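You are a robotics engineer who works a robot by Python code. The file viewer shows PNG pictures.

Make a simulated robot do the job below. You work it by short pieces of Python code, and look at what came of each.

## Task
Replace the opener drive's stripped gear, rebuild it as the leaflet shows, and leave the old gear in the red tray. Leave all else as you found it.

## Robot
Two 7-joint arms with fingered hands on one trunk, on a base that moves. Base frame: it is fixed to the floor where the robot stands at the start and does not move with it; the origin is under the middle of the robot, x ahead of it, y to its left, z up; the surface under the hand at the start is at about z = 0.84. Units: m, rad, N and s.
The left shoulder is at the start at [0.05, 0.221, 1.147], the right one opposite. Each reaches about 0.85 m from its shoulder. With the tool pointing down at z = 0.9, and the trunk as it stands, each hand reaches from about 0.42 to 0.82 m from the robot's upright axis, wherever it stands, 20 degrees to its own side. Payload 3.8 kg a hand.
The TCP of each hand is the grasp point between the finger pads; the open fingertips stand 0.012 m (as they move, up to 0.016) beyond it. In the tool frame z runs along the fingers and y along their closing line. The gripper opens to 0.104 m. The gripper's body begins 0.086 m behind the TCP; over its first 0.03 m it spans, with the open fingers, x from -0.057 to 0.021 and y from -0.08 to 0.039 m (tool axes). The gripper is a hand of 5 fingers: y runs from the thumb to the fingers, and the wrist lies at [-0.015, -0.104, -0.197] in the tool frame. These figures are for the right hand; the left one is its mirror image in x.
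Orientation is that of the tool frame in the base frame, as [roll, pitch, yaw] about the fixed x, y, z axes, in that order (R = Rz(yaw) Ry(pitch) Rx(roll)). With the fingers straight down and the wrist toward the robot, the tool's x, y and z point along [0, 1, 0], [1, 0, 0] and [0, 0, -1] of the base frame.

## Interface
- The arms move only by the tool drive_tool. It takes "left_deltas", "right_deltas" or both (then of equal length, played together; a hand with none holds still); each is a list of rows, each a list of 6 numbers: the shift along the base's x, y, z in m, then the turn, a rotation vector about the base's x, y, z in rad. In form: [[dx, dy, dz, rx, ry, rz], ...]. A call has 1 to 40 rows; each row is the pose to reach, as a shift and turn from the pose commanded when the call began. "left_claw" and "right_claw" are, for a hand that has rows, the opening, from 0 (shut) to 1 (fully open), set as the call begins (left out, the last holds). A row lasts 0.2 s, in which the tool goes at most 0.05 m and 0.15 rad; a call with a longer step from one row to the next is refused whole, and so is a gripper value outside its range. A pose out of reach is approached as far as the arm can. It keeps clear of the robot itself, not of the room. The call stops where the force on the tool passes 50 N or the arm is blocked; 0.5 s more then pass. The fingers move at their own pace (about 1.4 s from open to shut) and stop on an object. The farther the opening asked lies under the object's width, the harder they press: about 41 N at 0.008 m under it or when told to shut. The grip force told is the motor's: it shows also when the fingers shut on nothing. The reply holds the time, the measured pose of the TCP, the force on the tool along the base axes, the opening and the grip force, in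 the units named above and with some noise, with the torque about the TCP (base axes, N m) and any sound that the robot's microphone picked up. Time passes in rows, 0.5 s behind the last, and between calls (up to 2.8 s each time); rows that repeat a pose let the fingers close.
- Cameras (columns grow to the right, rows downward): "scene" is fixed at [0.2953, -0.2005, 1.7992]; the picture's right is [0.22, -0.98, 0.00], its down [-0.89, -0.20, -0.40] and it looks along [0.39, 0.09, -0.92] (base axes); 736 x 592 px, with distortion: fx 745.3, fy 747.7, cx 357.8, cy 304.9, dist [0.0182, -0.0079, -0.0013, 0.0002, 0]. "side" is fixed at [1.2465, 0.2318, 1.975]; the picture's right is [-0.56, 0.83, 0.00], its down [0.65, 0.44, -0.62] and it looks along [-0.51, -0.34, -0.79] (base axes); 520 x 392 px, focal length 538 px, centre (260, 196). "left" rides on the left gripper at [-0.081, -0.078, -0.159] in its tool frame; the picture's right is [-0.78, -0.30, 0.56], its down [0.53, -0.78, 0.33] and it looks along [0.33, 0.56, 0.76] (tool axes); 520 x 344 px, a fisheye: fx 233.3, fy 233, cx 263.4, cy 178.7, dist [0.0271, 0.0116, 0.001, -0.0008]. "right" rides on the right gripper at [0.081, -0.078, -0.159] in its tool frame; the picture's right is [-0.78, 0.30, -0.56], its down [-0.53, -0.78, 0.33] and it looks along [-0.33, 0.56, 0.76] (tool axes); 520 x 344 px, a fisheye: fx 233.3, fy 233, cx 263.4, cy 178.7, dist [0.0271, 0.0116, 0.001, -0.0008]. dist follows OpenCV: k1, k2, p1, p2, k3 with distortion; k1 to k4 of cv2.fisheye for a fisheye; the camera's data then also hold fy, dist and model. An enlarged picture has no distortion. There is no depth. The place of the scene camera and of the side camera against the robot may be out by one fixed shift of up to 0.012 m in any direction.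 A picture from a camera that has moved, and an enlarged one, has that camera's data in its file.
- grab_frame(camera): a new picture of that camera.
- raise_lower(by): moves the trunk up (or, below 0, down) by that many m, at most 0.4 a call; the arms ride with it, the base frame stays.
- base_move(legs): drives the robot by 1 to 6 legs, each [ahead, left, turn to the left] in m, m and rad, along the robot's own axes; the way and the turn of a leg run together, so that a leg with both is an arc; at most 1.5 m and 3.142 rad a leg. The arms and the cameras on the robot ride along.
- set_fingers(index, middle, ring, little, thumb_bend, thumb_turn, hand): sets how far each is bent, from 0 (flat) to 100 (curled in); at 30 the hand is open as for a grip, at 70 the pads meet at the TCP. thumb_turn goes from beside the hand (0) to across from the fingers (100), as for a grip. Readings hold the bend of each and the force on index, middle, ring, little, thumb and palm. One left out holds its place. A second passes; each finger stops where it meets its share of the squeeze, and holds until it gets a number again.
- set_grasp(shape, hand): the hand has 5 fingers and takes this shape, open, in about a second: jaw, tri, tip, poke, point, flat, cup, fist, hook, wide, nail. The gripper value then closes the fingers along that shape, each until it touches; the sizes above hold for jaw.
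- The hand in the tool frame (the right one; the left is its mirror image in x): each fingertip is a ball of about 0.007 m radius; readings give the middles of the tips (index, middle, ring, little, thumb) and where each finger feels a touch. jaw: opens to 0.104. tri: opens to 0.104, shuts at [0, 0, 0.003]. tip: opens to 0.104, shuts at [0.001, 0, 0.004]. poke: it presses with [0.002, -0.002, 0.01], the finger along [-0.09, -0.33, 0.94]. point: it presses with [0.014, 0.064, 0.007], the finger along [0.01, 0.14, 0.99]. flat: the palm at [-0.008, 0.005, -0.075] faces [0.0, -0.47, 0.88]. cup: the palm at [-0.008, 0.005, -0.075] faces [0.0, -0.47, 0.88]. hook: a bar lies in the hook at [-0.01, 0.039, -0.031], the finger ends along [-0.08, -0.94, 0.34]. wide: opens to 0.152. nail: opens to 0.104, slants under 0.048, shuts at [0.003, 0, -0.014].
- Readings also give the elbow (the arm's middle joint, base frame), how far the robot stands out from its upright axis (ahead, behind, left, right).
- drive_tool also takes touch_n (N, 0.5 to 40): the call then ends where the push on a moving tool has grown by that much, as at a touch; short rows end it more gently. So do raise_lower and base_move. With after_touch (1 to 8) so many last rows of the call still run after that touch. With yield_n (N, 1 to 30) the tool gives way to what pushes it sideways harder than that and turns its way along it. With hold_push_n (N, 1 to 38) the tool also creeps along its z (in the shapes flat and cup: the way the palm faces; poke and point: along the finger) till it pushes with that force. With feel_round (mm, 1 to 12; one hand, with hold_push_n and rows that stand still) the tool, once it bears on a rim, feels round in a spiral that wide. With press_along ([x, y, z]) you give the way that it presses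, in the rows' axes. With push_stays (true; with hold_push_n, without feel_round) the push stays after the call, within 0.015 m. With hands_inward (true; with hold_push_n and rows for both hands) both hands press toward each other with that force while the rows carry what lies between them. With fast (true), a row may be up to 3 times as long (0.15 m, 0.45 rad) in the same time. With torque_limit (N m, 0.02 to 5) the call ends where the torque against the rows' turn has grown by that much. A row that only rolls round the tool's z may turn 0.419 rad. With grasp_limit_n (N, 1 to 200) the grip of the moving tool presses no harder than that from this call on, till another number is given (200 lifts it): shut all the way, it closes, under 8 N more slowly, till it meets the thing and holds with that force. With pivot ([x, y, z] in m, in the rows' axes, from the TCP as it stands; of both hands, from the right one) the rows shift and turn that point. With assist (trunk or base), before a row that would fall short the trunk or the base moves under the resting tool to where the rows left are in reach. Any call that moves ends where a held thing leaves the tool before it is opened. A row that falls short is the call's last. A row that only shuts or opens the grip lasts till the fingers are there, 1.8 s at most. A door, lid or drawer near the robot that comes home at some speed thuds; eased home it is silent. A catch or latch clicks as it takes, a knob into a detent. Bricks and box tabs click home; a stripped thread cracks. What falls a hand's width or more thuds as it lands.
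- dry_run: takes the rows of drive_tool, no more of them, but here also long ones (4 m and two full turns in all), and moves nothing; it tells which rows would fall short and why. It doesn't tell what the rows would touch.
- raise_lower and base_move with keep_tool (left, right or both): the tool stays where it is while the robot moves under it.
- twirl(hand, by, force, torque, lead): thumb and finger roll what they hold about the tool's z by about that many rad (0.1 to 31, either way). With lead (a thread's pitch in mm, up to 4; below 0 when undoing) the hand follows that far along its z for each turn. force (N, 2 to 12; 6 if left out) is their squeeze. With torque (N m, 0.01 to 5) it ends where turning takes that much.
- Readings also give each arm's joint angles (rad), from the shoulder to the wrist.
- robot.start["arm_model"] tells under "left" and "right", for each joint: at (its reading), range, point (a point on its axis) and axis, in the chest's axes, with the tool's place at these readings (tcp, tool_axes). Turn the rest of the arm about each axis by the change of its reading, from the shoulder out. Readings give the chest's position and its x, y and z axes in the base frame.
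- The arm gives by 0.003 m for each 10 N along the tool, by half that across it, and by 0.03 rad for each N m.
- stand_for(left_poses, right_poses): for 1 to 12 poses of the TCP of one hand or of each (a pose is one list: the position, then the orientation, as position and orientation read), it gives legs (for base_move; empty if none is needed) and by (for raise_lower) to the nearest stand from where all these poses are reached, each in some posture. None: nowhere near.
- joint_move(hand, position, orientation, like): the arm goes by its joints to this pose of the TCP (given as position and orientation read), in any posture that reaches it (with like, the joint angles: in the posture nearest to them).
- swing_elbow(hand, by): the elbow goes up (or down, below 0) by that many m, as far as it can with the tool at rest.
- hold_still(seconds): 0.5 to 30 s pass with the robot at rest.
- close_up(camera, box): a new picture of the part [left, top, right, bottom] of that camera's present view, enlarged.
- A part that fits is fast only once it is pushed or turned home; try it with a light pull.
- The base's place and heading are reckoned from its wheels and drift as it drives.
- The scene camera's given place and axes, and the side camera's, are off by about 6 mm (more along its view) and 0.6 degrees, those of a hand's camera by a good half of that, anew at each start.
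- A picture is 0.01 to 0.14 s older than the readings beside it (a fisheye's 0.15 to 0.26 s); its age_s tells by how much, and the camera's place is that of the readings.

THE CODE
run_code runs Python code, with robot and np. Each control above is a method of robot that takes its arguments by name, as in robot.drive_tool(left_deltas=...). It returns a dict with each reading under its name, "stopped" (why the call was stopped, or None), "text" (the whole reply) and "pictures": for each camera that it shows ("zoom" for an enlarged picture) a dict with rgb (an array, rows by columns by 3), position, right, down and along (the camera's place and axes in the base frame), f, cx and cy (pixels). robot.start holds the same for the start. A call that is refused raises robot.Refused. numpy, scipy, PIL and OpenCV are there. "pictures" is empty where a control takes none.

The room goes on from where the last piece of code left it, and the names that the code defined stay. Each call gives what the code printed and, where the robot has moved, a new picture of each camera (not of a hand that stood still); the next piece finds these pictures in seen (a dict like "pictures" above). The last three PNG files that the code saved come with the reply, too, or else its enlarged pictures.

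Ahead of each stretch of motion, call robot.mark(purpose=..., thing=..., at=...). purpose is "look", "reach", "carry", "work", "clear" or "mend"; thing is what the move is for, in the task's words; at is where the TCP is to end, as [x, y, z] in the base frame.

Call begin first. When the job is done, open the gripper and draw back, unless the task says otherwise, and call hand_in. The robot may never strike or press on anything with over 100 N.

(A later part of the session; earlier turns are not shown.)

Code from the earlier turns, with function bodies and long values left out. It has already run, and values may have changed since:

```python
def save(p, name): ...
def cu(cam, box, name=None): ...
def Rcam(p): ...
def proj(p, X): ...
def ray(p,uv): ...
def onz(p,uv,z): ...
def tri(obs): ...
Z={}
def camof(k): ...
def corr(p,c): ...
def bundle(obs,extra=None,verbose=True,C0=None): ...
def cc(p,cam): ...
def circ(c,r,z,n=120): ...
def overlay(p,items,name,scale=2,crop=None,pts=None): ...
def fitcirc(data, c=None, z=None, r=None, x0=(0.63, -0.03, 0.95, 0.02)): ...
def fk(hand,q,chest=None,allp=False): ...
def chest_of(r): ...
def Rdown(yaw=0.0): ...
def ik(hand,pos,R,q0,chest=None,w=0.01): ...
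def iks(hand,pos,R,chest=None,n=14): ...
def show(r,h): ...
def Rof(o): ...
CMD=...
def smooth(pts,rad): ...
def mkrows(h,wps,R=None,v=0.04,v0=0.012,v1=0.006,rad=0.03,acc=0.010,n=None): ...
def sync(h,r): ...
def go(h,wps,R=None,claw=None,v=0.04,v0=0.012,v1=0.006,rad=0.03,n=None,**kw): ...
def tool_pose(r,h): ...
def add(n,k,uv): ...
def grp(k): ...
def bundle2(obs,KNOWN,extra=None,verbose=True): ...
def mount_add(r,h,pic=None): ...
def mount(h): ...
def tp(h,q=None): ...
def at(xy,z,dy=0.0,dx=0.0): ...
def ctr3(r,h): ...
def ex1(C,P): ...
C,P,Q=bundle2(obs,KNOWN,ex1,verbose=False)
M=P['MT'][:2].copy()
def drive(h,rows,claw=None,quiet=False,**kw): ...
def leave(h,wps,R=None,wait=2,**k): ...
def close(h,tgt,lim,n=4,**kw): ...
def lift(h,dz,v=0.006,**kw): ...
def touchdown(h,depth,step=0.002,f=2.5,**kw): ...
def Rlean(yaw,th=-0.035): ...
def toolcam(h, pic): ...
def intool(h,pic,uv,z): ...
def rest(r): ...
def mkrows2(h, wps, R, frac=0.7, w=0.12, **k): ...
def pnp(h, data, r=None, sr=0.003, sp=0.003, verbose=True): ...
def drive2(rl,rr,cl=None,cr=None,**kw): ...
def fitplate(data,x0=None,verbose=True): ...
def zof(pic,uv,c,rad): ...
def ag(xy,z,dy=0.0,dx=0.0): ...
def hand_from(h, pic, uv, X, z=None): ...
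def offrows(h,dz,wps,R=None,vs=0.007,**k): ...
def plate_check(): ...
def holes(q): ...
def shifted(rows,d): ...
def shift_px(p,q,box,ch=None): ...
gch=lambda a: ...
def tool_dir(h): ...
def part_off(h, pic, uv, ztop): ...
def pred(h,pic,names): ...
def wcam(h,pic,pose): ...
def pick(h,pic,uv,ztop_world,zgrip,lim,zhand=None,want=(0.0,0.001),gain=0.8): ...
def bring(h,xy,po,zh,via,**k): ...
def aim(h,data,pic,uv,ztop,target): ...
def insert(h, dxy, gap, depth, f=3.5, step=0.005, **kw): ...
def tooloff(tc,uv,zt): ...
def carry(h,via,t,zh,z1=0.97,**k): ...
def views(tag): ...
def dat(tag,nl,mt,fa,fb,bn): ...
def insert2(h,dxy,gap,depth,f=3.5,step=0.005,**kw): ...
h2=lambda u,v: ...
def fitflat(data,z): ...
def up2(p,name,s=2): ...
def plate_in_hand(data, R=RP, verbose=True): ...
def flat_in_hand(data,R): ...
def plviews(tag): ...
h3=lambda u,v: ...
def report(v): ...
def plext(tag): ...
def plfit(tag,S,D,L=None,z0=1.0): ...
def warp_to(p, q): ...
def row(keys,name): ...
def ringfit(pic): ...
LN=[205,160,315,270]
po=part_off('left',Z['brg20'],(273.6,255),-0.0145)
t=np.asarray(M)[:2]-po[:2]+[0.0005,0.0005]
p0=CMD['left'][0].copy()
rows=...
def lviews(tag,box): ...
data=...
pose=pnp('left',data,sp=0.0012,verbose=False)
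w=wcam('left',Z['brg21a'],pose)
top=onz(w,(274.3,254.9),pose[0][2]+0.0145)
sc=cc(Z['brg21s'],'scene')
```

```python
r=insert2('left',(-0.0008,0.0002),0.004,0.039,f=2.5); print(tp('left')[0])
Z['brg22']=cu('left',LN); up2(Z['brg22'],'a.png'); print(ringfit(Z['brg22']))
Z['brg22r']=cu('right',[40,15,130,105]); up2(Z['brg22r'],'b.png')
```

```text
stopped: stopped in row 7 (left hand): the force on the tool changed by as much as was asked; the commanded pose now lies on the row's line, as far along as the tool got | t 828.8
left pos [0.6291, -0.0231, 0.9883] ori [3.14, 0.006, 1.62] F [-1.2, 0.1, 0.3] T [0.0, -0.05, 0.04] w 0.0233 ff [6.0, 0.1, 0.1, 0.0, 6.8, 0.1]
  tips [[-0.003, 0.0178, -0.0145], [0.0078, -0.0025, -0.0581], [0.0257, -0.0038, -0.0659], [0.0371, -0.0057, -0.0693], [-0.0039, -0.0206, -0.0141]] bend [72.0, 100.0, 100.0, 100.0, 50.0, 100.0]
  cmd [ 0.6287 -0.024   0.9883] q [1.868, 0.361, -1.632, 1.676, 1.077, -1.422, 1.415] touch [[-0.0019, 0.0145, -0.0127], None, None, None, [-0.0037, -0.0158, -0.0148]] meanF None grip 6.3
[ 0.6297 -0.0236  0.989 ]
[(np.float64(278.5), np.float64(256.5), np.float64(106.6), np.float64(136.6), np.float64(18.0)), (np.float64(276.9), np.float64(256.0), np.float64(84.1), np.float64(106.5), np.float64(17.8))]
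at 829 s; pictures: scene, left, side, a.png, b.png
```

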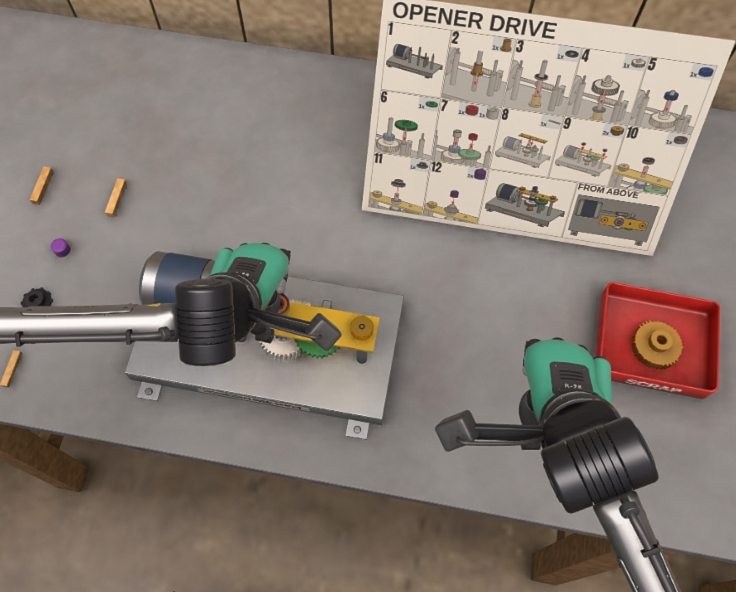

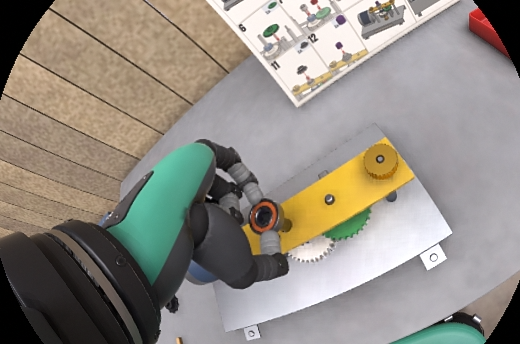

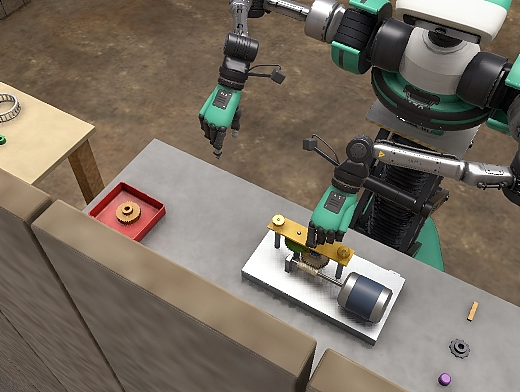

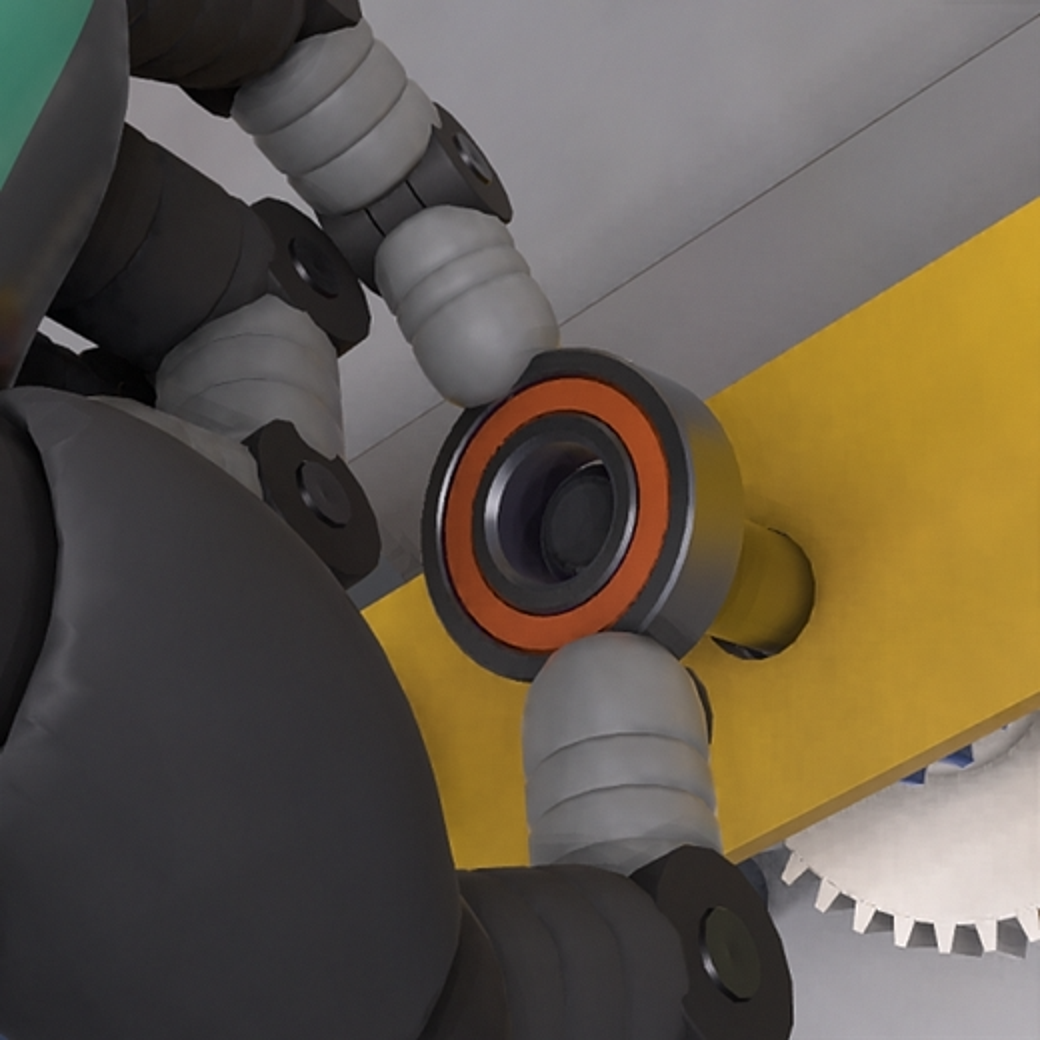

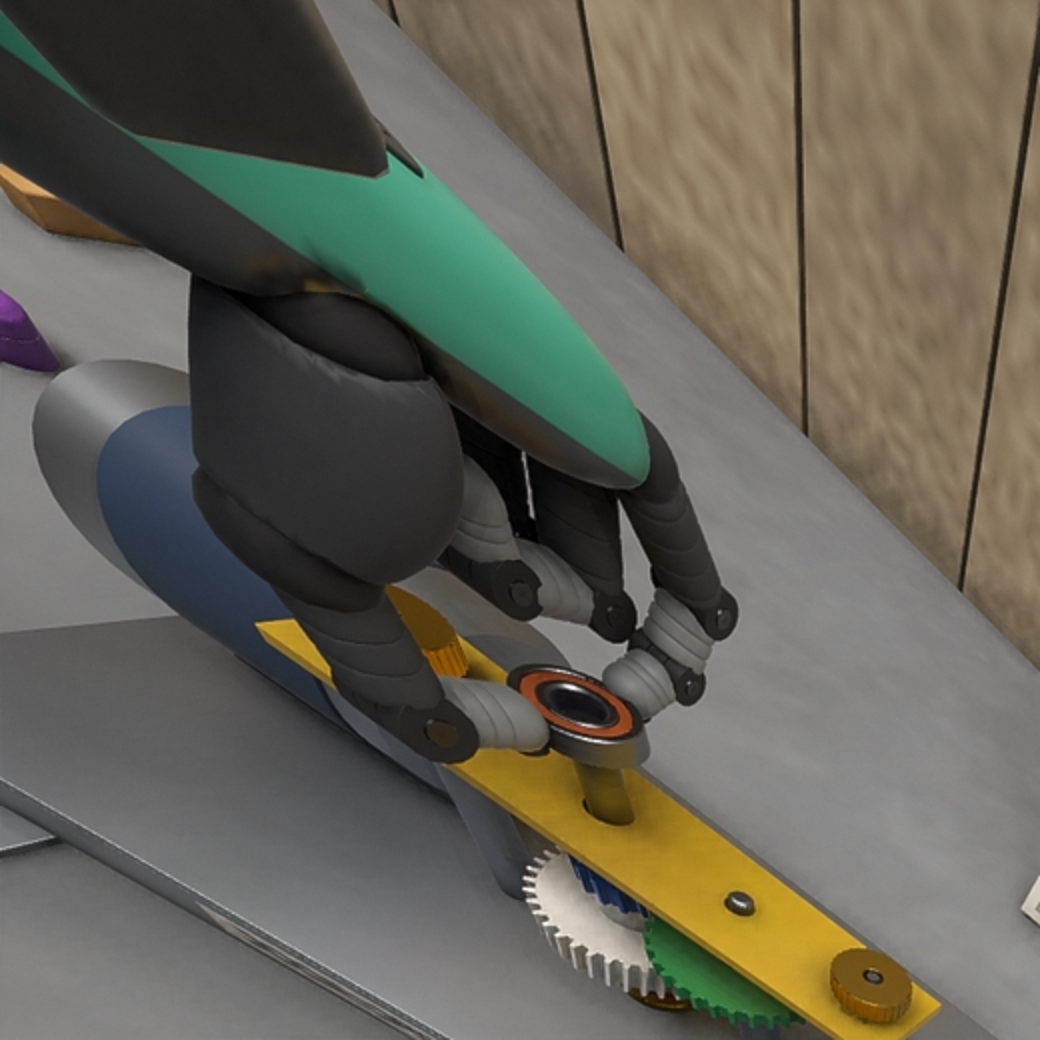

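```python
zs=(0.001,0.003,0.006,0.010,0.014,0.018,0.021,0.024,0.026,0.028,0.030,0.032)
r=drive('left',[[-0.0004,-0.0003,-z,0,0,0] for z in zs],touch_n=3.5); print(tp('left')[0])
Z['brg23']=cu('left',LN); up2(Z['brg23'],'a.png')
Z['brg23r']=cu('right',[40,15,130,105]); up2(Z['brg23r'],'b.png')
```

```text
stopped: stopped in row 12 (left hand): the force on the tool changed by as much as was asked; the commanded pose now lies on the row's line, as far along as the tool got | t 831.9
left pos [0.6286, -0.0247, 0.9594] ori [-3.141, 0.005, 1.619] F [0.6, 0.9, 1.2] T [-0.06, -0.03, -0.02] w 0.0241 ff [7.0, 1.8, 0.0, 0.0, 7.2, 0.0]
  tips [[-0.003, 0.0178, -0.0145], [0.0075, -0.0036, -0.0589], [0.0257, -0.0038, -0.0659], [0.0371, -0.0057, -0.0693], [-0.0022, -0.0211, -0.0149]] bend [72.0, 100.0, 100.0, 100.0, 50.0, 100.0]
  cmd [ 0.6283 -0.0243  0.9594] q [1.817, 0.36, -1.658, 1.682, 1.021, -1.395, 1.447] touch [[-0.0022, 0.0144, -0.0124], [0.0023, -0.0009, -0.0377], None, None, [-0.0032, -0.016, -0.0124]] meanF None grip 6.0
[ 0.6303 -0.0258  0.9592]
at 832 s; pictures: scene, left, side, a.png, b.png
```

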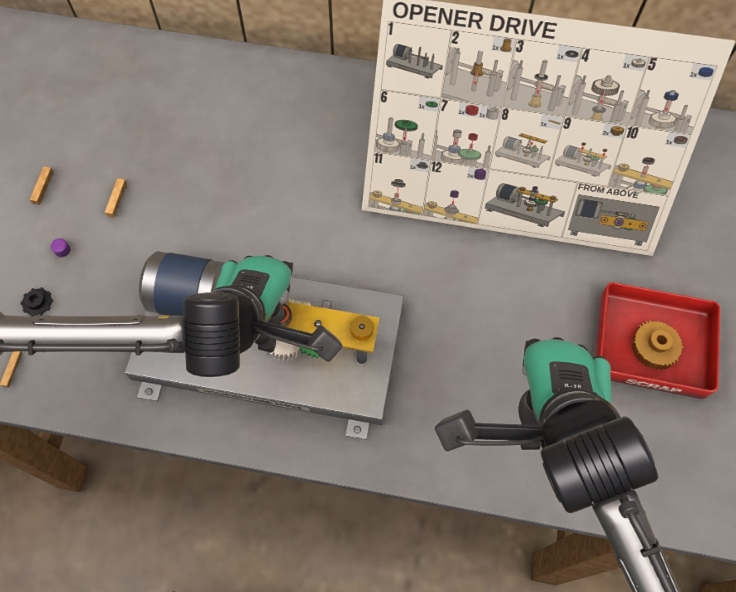

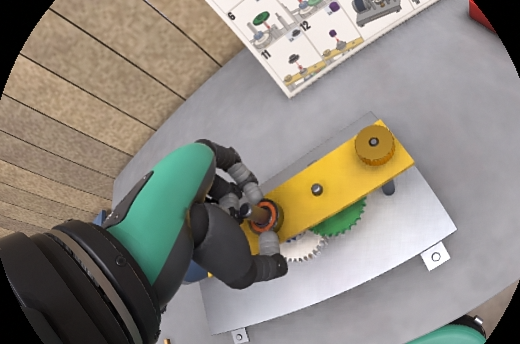

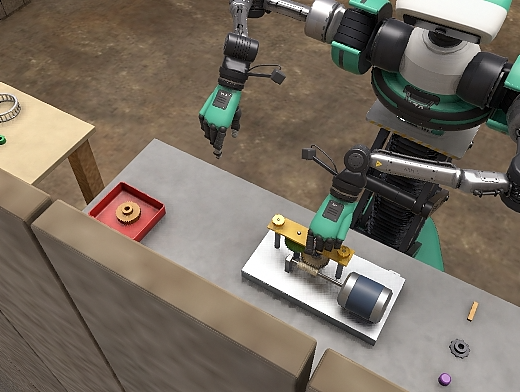

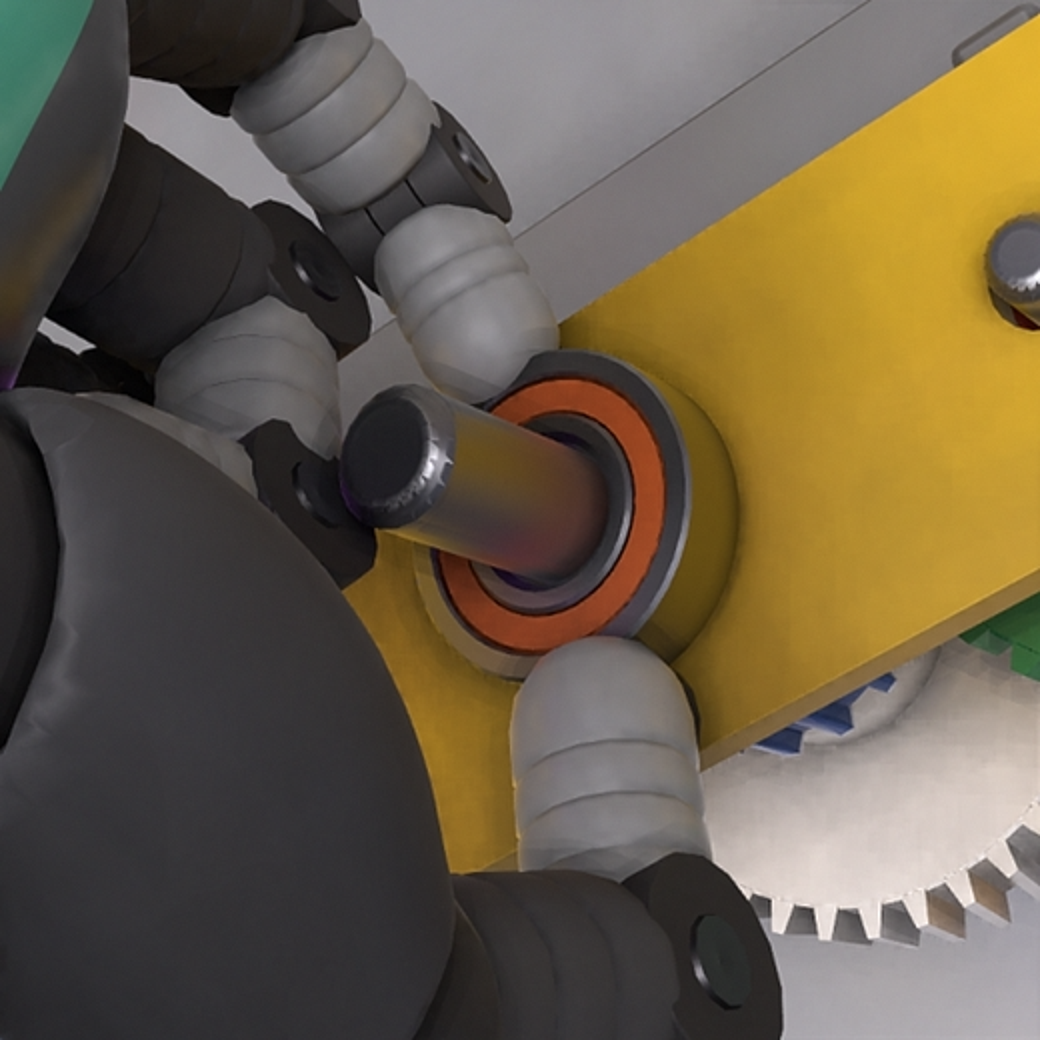

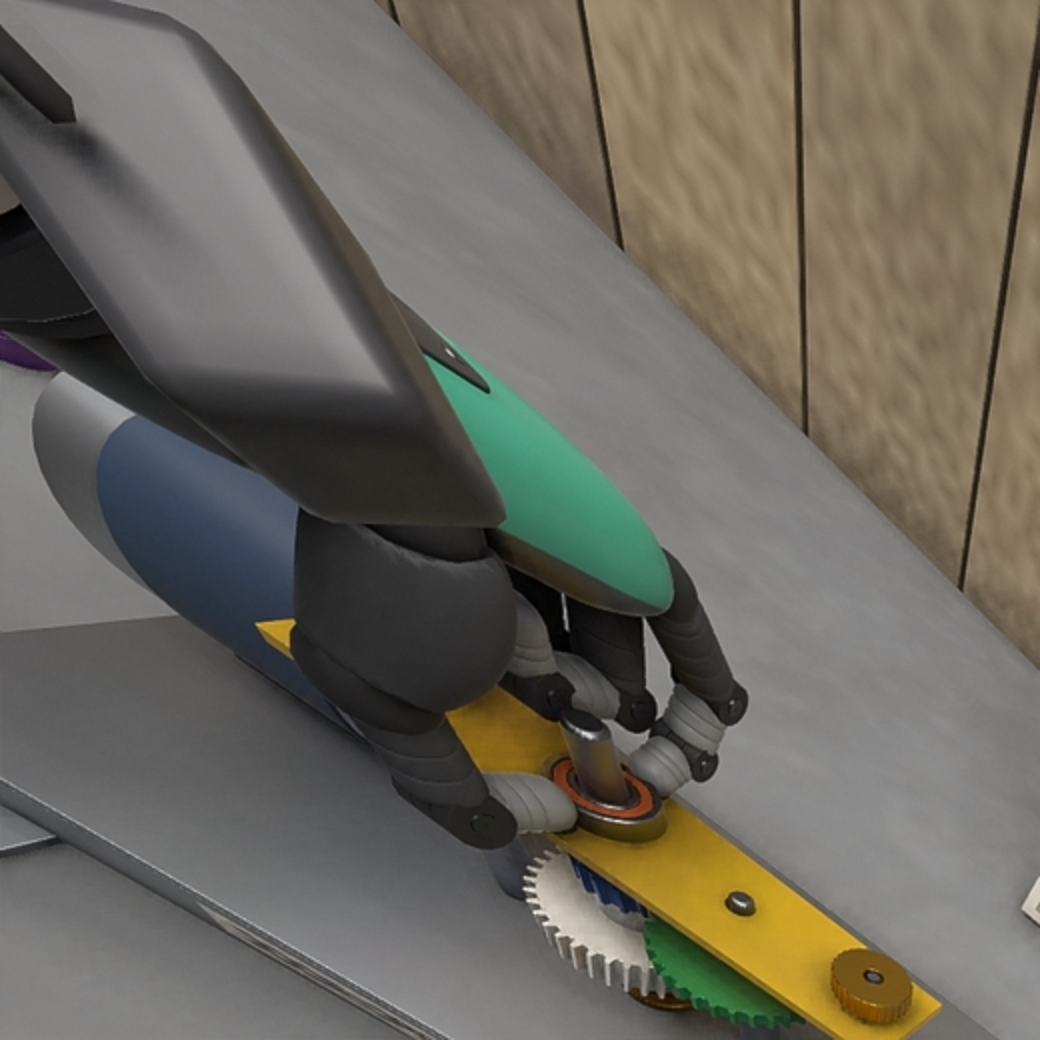

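```python
Z['sc39']=cu('scene',[5,230,125,326]); up2(Z['sc39'],'a.png')
Z['lf11']=cu('scene',[362,155,492,240],'b.png')
Z['sd20']=cu('side',[425,330,500,386]); up2(Z['sd20'],'c.png')
```

```text
at 832 s; pictures: a.png, b.png, c.png
```

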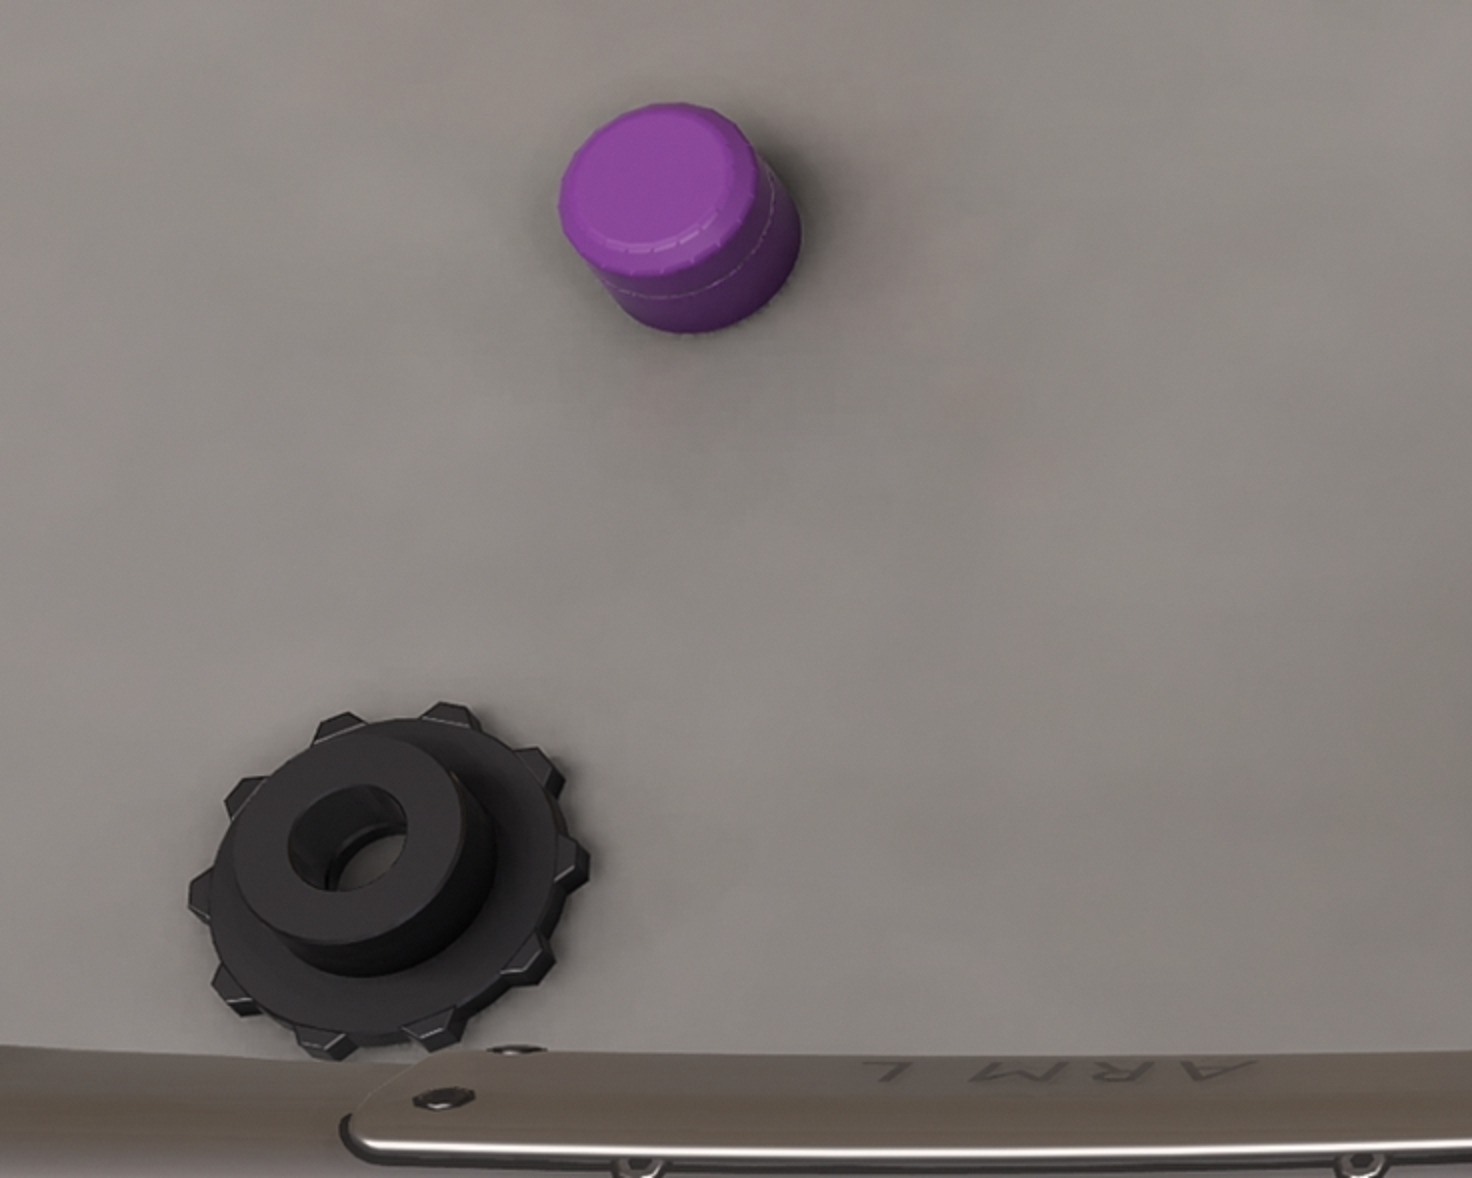

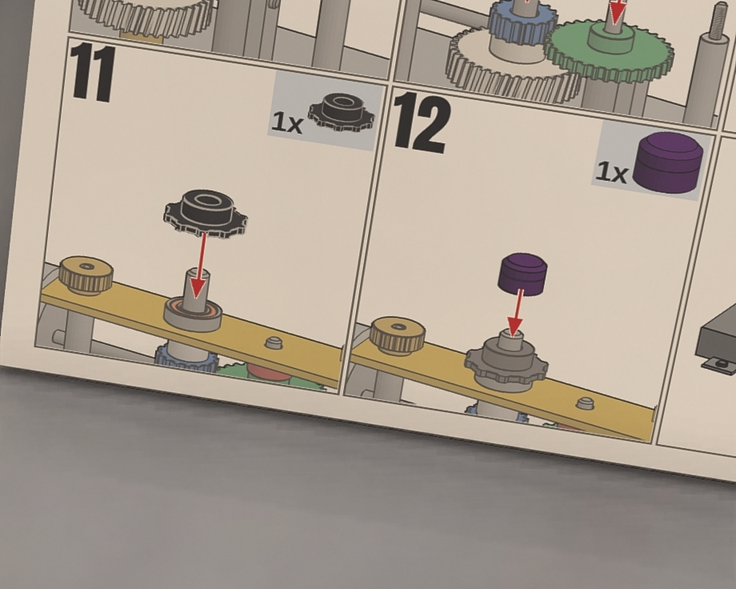

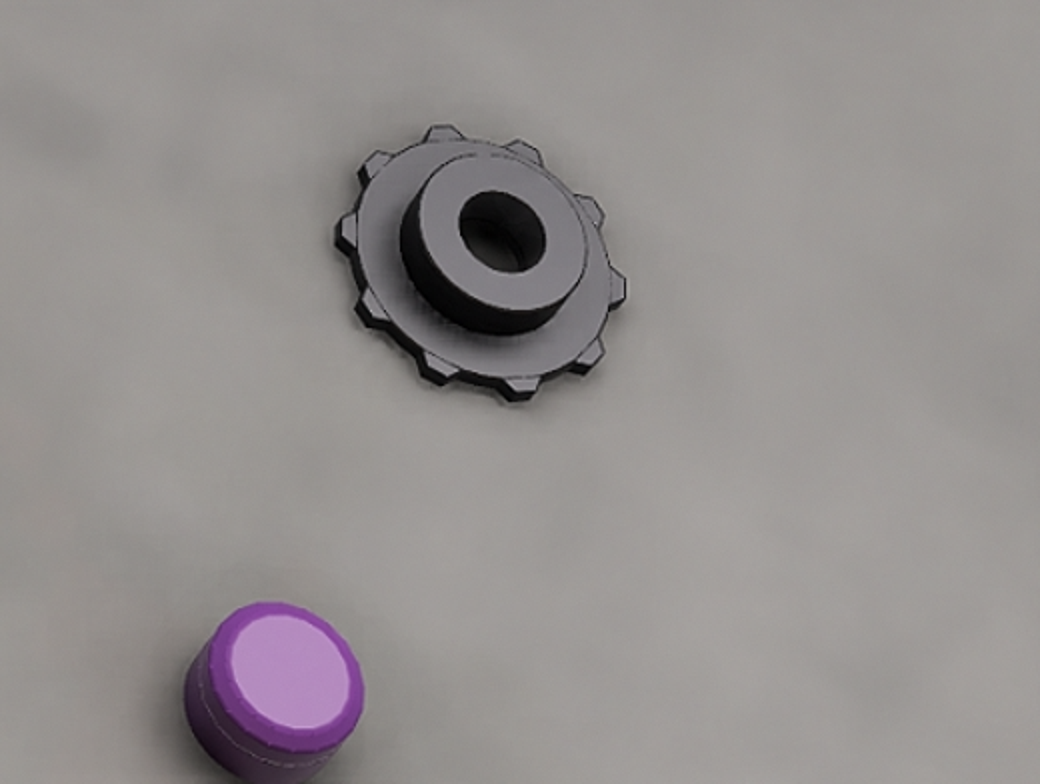

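```python
sc=cc(Z['sc39'],'scene'); sd=cc(Z['sd20'],'side')
S=tri([(sc,h2(347.5,838)),(sd,h2(502.5,231))]); print('sprocket hub top',S)
Cp=tri([(sc,h2(651,176)),(sd,h2(291,671))]); print('cap top',Cp)
disc=[h2(*u) for u in ((357,215),(378,165),(440,140),(540,170),(606,260),(590,345),(490,378),(400,335))]
print('disc',fitcirc([(sd,disc)],c=S[0][:2],x0=(0.62,0.335,0.8445,0.02)))
hub=[h2(*u) for u in ((419,215),(440,168),(490,153),(560,180),(587,245),(560,296),(510,308),(445,278))]
print('hub',fitcirc([(sd,hub)],c=S[0][:2],x0=(0.62,0.335,0.854,0.013)))
capb=[h2(*u) for u in ((801,235),(790,272),(755,310),(690,333),(640,320))]
print('cap bottom',fitcirc([(sc,capb)],c=Cp[0][:2],x0=(0.7,0.335,0.84,0.0115)))
SPR=S[0]; CAPP=Cp[0]
```

```text
sprocket hub top (array([0.62  , 0.3343, 0.8528]), [0.3, 0.3])
cap top (array([0.7052, 0.3321, 0.8562]), [0.1, 0.1])
disc (array([0.62  , 0.3343]), 0.8412, 0.0196, array([-0.03,  0.76,  0.36, -0.26, -0.31, -0.36, -0.35,  0.18]))
hub (array([0.62  , 0.3343]), 0.8529, 0.0128, array([ 0.18,  0.02, -0.11,  0.57, -0.37, -0.65, -0.21,  0.56]))
cap bottom (array([0.7052, 0.3321]), 0.8398, 0.0116, array([-0.25, -0.15,  0.01,  0.3 ,  0.1 ]))
at 832 s; pictures: none, as the robot has not moved
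```

```python
tg=SPR[:2]+np.array([0.0008,0.0025])
robot.mark(purpose='clear',thing='bearing',at=[0.628,-0.024,1.01])
p0=CMD['left'][0].copy()
CMD['left'][0]=p0+[0,0,0.042]
r2=mkrows('left',[at(p0[:2],1.02),at((0.622,0.22),1.01),at(tg,0.94),at(tg,0.858)],v=0.04,v0=0.018,v1=0.003,rad=[0.016,0.06,0.05])
CMD['left'][0]=p0
rows=[[0,0,z,0,0,0] for z in (0.0015,0.005,0.013,0.026,0.042)]+[[a[0],a[1],a[2]+0.042]+a[3:] for a in r2]
print(np.round(np.array(rows)[:,:3]+p0,3).tolist())
r=drive('left',rows,claw=0.042); print(tp('left')[0])
Z['spr10']=cu('left',LN); up2(Z['spr10'],'a.png'); Z['sc40']=cu('scene',[210,265,390,380],'b.png')
```

```text
[[0.628, -0.024, 0.961], [0.628, -0.024, 0.964], [0.628, -0.024, 0.972], [0.628, -0.024, 0.985], [0.628, -0.024, 1.001], [0.628, -0.014, 1.019], [0.627, 0.019, 1.018], [0.626, 0.058, 1.017], [0.625, 0.098, 1.015], [0.624, 0.138, 1.013], [0.623, 0.178, 1.011], [0.622, 0.216, 1.003], [0.622, 0.253, 0.989], [0.621, 0.288, 0.969], [0.621, 0.319, 0.945], [0.621, 0.334, 0.911], [0.621, 0.337, 0.884], [0.621, 0.337, 0.866], [0.621, 0.337, 0.858]]
stopped: None | t 836.1
left pos [0.6221, 0.3391, 0.8549] ori [3.142, 0.006, 1.619] F [-0.3, -0.2, -0.2] T [-0.02, -0.02, 0.01] w 0.0421 ff [0.1, 0.1, 0.1, 0.0, 0.0, 0.1]
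  tips [[-0.0013, 0.0276, -0.0126], [0.0077, -0.0036, -0.0482], [0.0237, -0.007, -0.0567], [0.0377, -0.009, -0.0623], [-0.0008, -0.0291, -0.0153]] bend [63.0, 93.0, 95.0, 96.0, 41.0, 100.0]
  cmd [0.6208 0.3368 0.858 ] q [1.546, 1.309, -1.66, 1.862, 0.981, -0.852, 0.846] touch None meanF None grip 0.0
[0.6208 0.3382 0.8553]
at 836 s; pictures: scene, left, side, a.png, b.png
```

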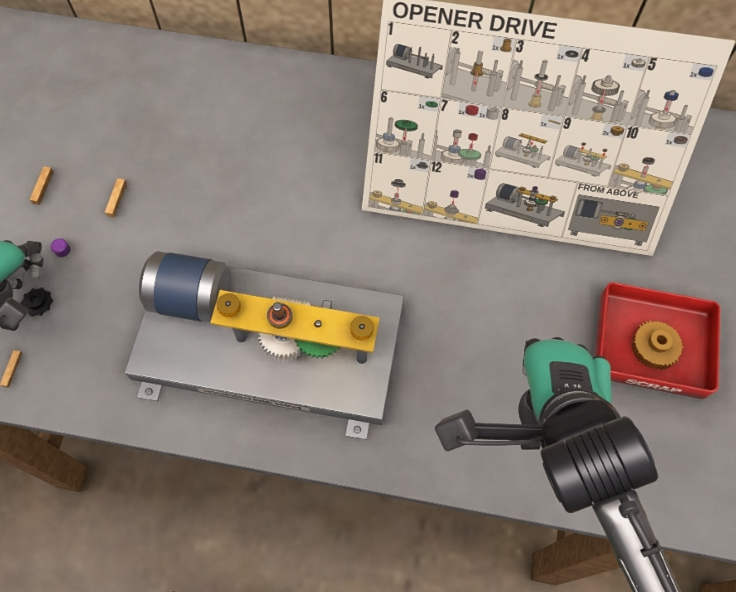

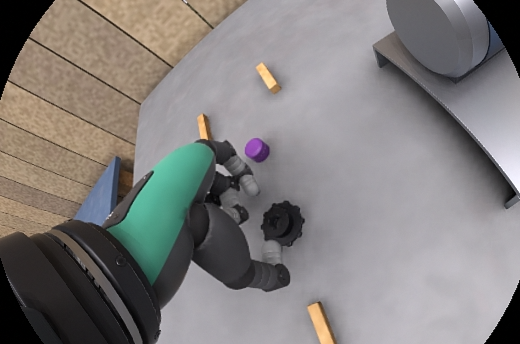

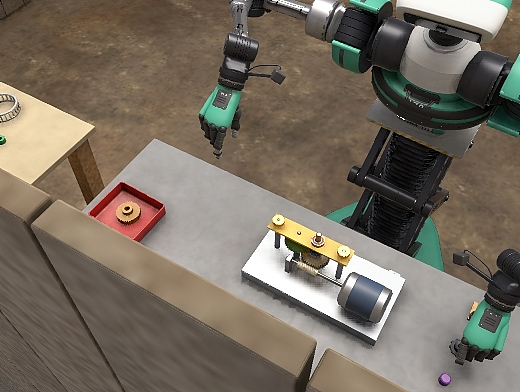

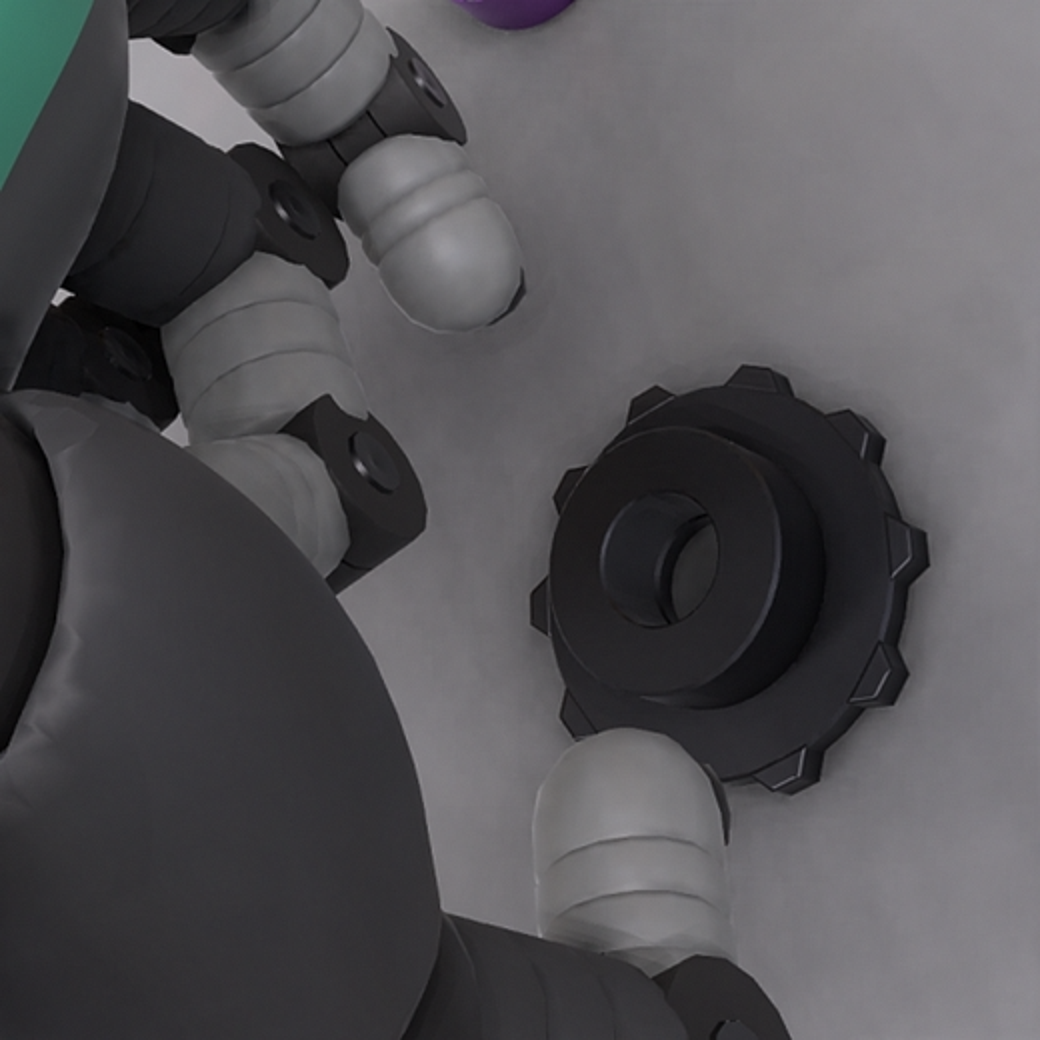

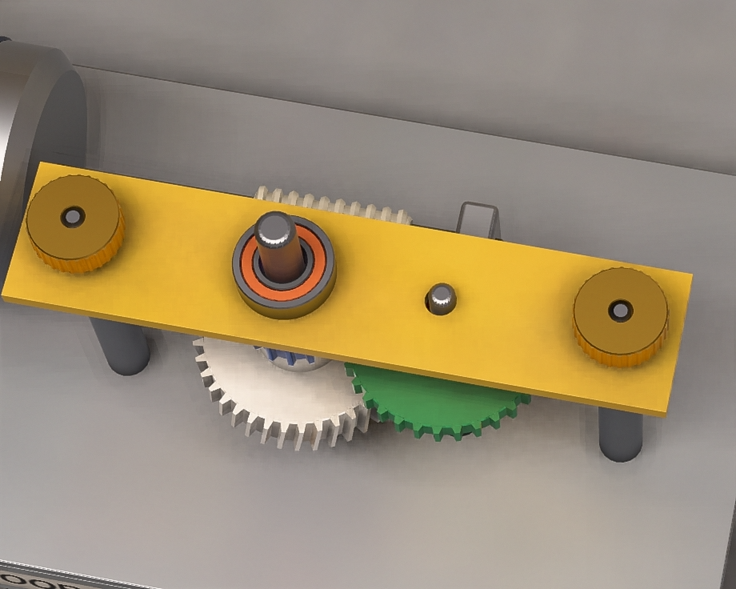

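```python
robot.mark(purpose='reach',thing='black sprocket',at=[0.621,0.3368,0.838])
for zt in (0.002,0.003,0.004,0.005): print(zt,np.round(CMD['left'][1].T@part_off('left',Z['spr10'],h2(660,560),zt),4),np.round(SPR[:2]-part_off('left',Z['spr10'],h2(660,560),zt)[:2],4))
po=part_off('left',Z['spr10'],h2(660,560),0.0035)
d=0.8*(po[:2]-(CMD['left'][1]@np.array([-0.0024,-0.0010,0]))[:2]); print(d)
r=drive('left',[[float(d[0]),float(d[1]),-z,0,0,0] for z in (0.001,0.002,0.004,0.006,0.008)],claw=0.032); print(tp('left')[0])
Z['spr11']=cu('left',LN); up2(Z['spr11'],'a.png')
```

```text
0.002 [-0.0041 -0.0036  0.002 ] [0.6234 0.3385]
0.003 [-0.0036 -0.0032  0.003 ] [0.623 0.338]
0.004 [-0.0031 -0.0027  0.004 ] [0.6226 0.3375]
0.005 [-0.0027 -0.0023  0.005 ] [0.6221 0.337 ]
[-0.0015 -0.0009]
stopped: None | t 837.6
left pos [0.6204, 0.3357, 0.8505] ori [3.142, 0.006, 1.619] F [0.5, -0.5, 0.1] T [-0.01, -0.01, -0.02] w 0.0319 ff [0.0, 0.0, 0.1, 0.0, 0.1, 0.0]
  tips [[-0.0023, 0.0228, -0.0137], [0.0081, -0.0038, -0.0467], [0.0253, -0.0068, -0.0555], [0.0361, -0.008, -0.0618], [-0.0018, -0.024, -0.0152]] bend [70.0, 93.0, 95.0, 96.0, 50.0, 100.0]
  cmd [0.6193 0.3359 0.85  ] q [1.613, 1.307, -1.745, 1.869, 0.97, -0.834, 0.876] touch None meanF None grip 0.1
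[0.6199 0.3353 0.8504]
at 838 s; pictures: scene, left, side, a.png
```

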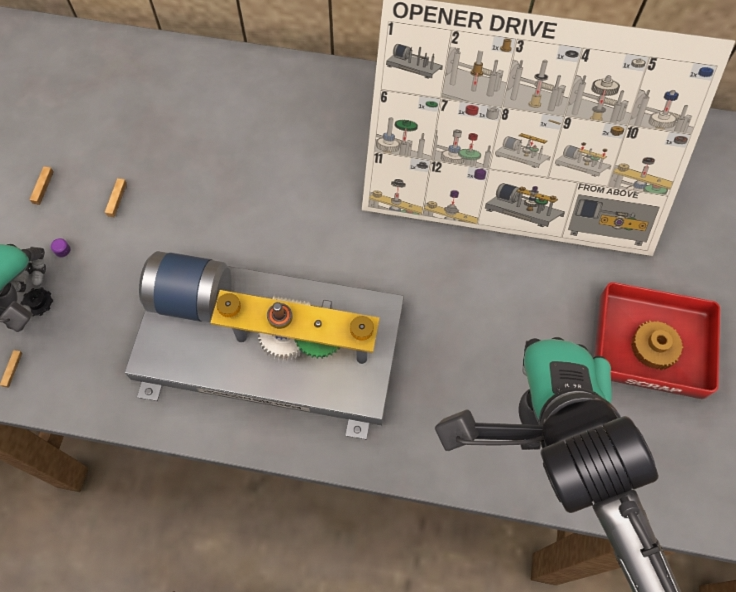

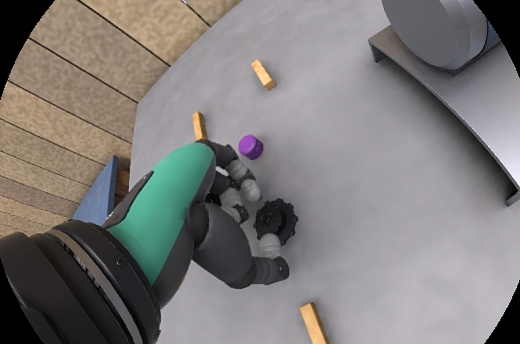

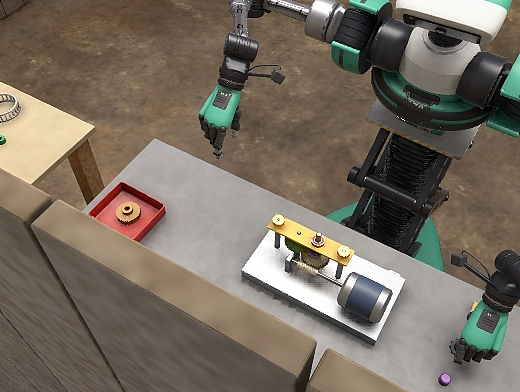

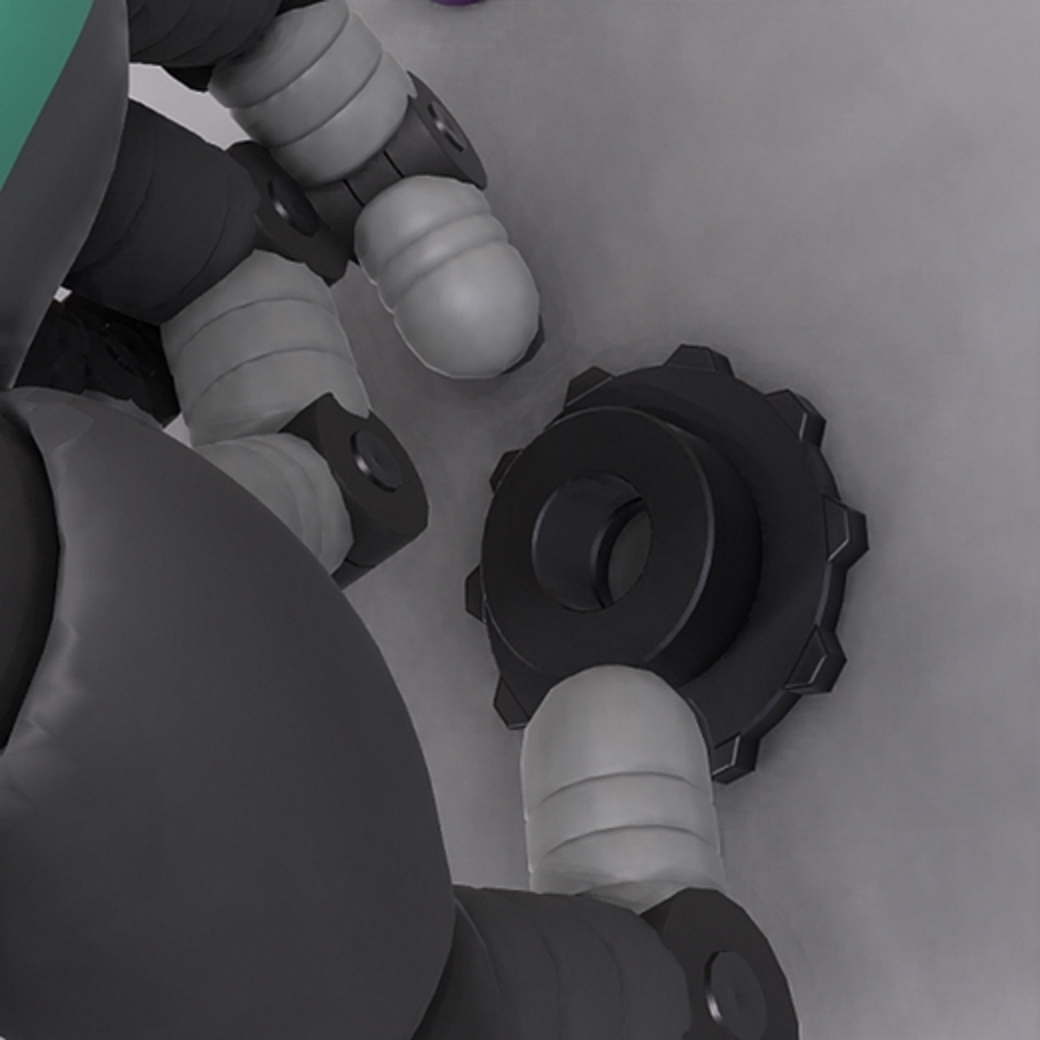

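```python
po=part_off('left',Z['spr11'],h2(591.5,542),-0.0022); pt=CMD['left'][1].T@po; print(pt)
d=0.8*(po[:2]-(CMD['left'][1]@np.array([-0.0023,-0.0008,0]))[:2]); print(d)
r=drive('left',[[float(d[0]),float(d[1]),-z,0,0,0] for z in (0.001,0.003,0.006,0.008,0.010,0.0115,0.013,0.0145,0.016)],touch_n=2.0); print(tp('left')[0])
Z['spr12']=cu('left',LN); up2(Z['spr12'],'a.png')
```

```text
[-0.     -0.0004 -0.0022]
[0.0002 0.0018]
stopped: stopped in row 9 (left hand): the force on the tool changed by as much as was asked; the commanded pose now lies on the row's line, as far along as the tool got | t 840.0
left pos [0.62, 0.3373, 0.8371] ori [3.142, 0.006, 1.619] F [-0.3, -0.7, 1.4] T [0.02, 0.02, 0.0] w 0.0321 ff [0.1, 0.0, 0.0, 0.1, 1.1, 0.1]
  tips [[-0.0023, 0.0228, -0.0137], [0.0081, -0.0038, -0.0467], [0.0253, -0.0068, -0.0555], [0.0361, -0.008, -0.0618], [-0.0018, -0.024, -0.0152]] bend [69.0, 93.0, 95.0, 96.0, 50.0, 100.0]
  cmd [0.6195 0.3377 0.8371] q [1.585, 1.3, -1.749, 1.854, 0.948, -0.806, 0.888] touch [None, None, None, None, [0.0024, -0.0178, -0.0065]] meanF None grip 0.0
[0.6205 0.3382 0.8367]
at 840 s; pictures: scene, left, side, a.png
```

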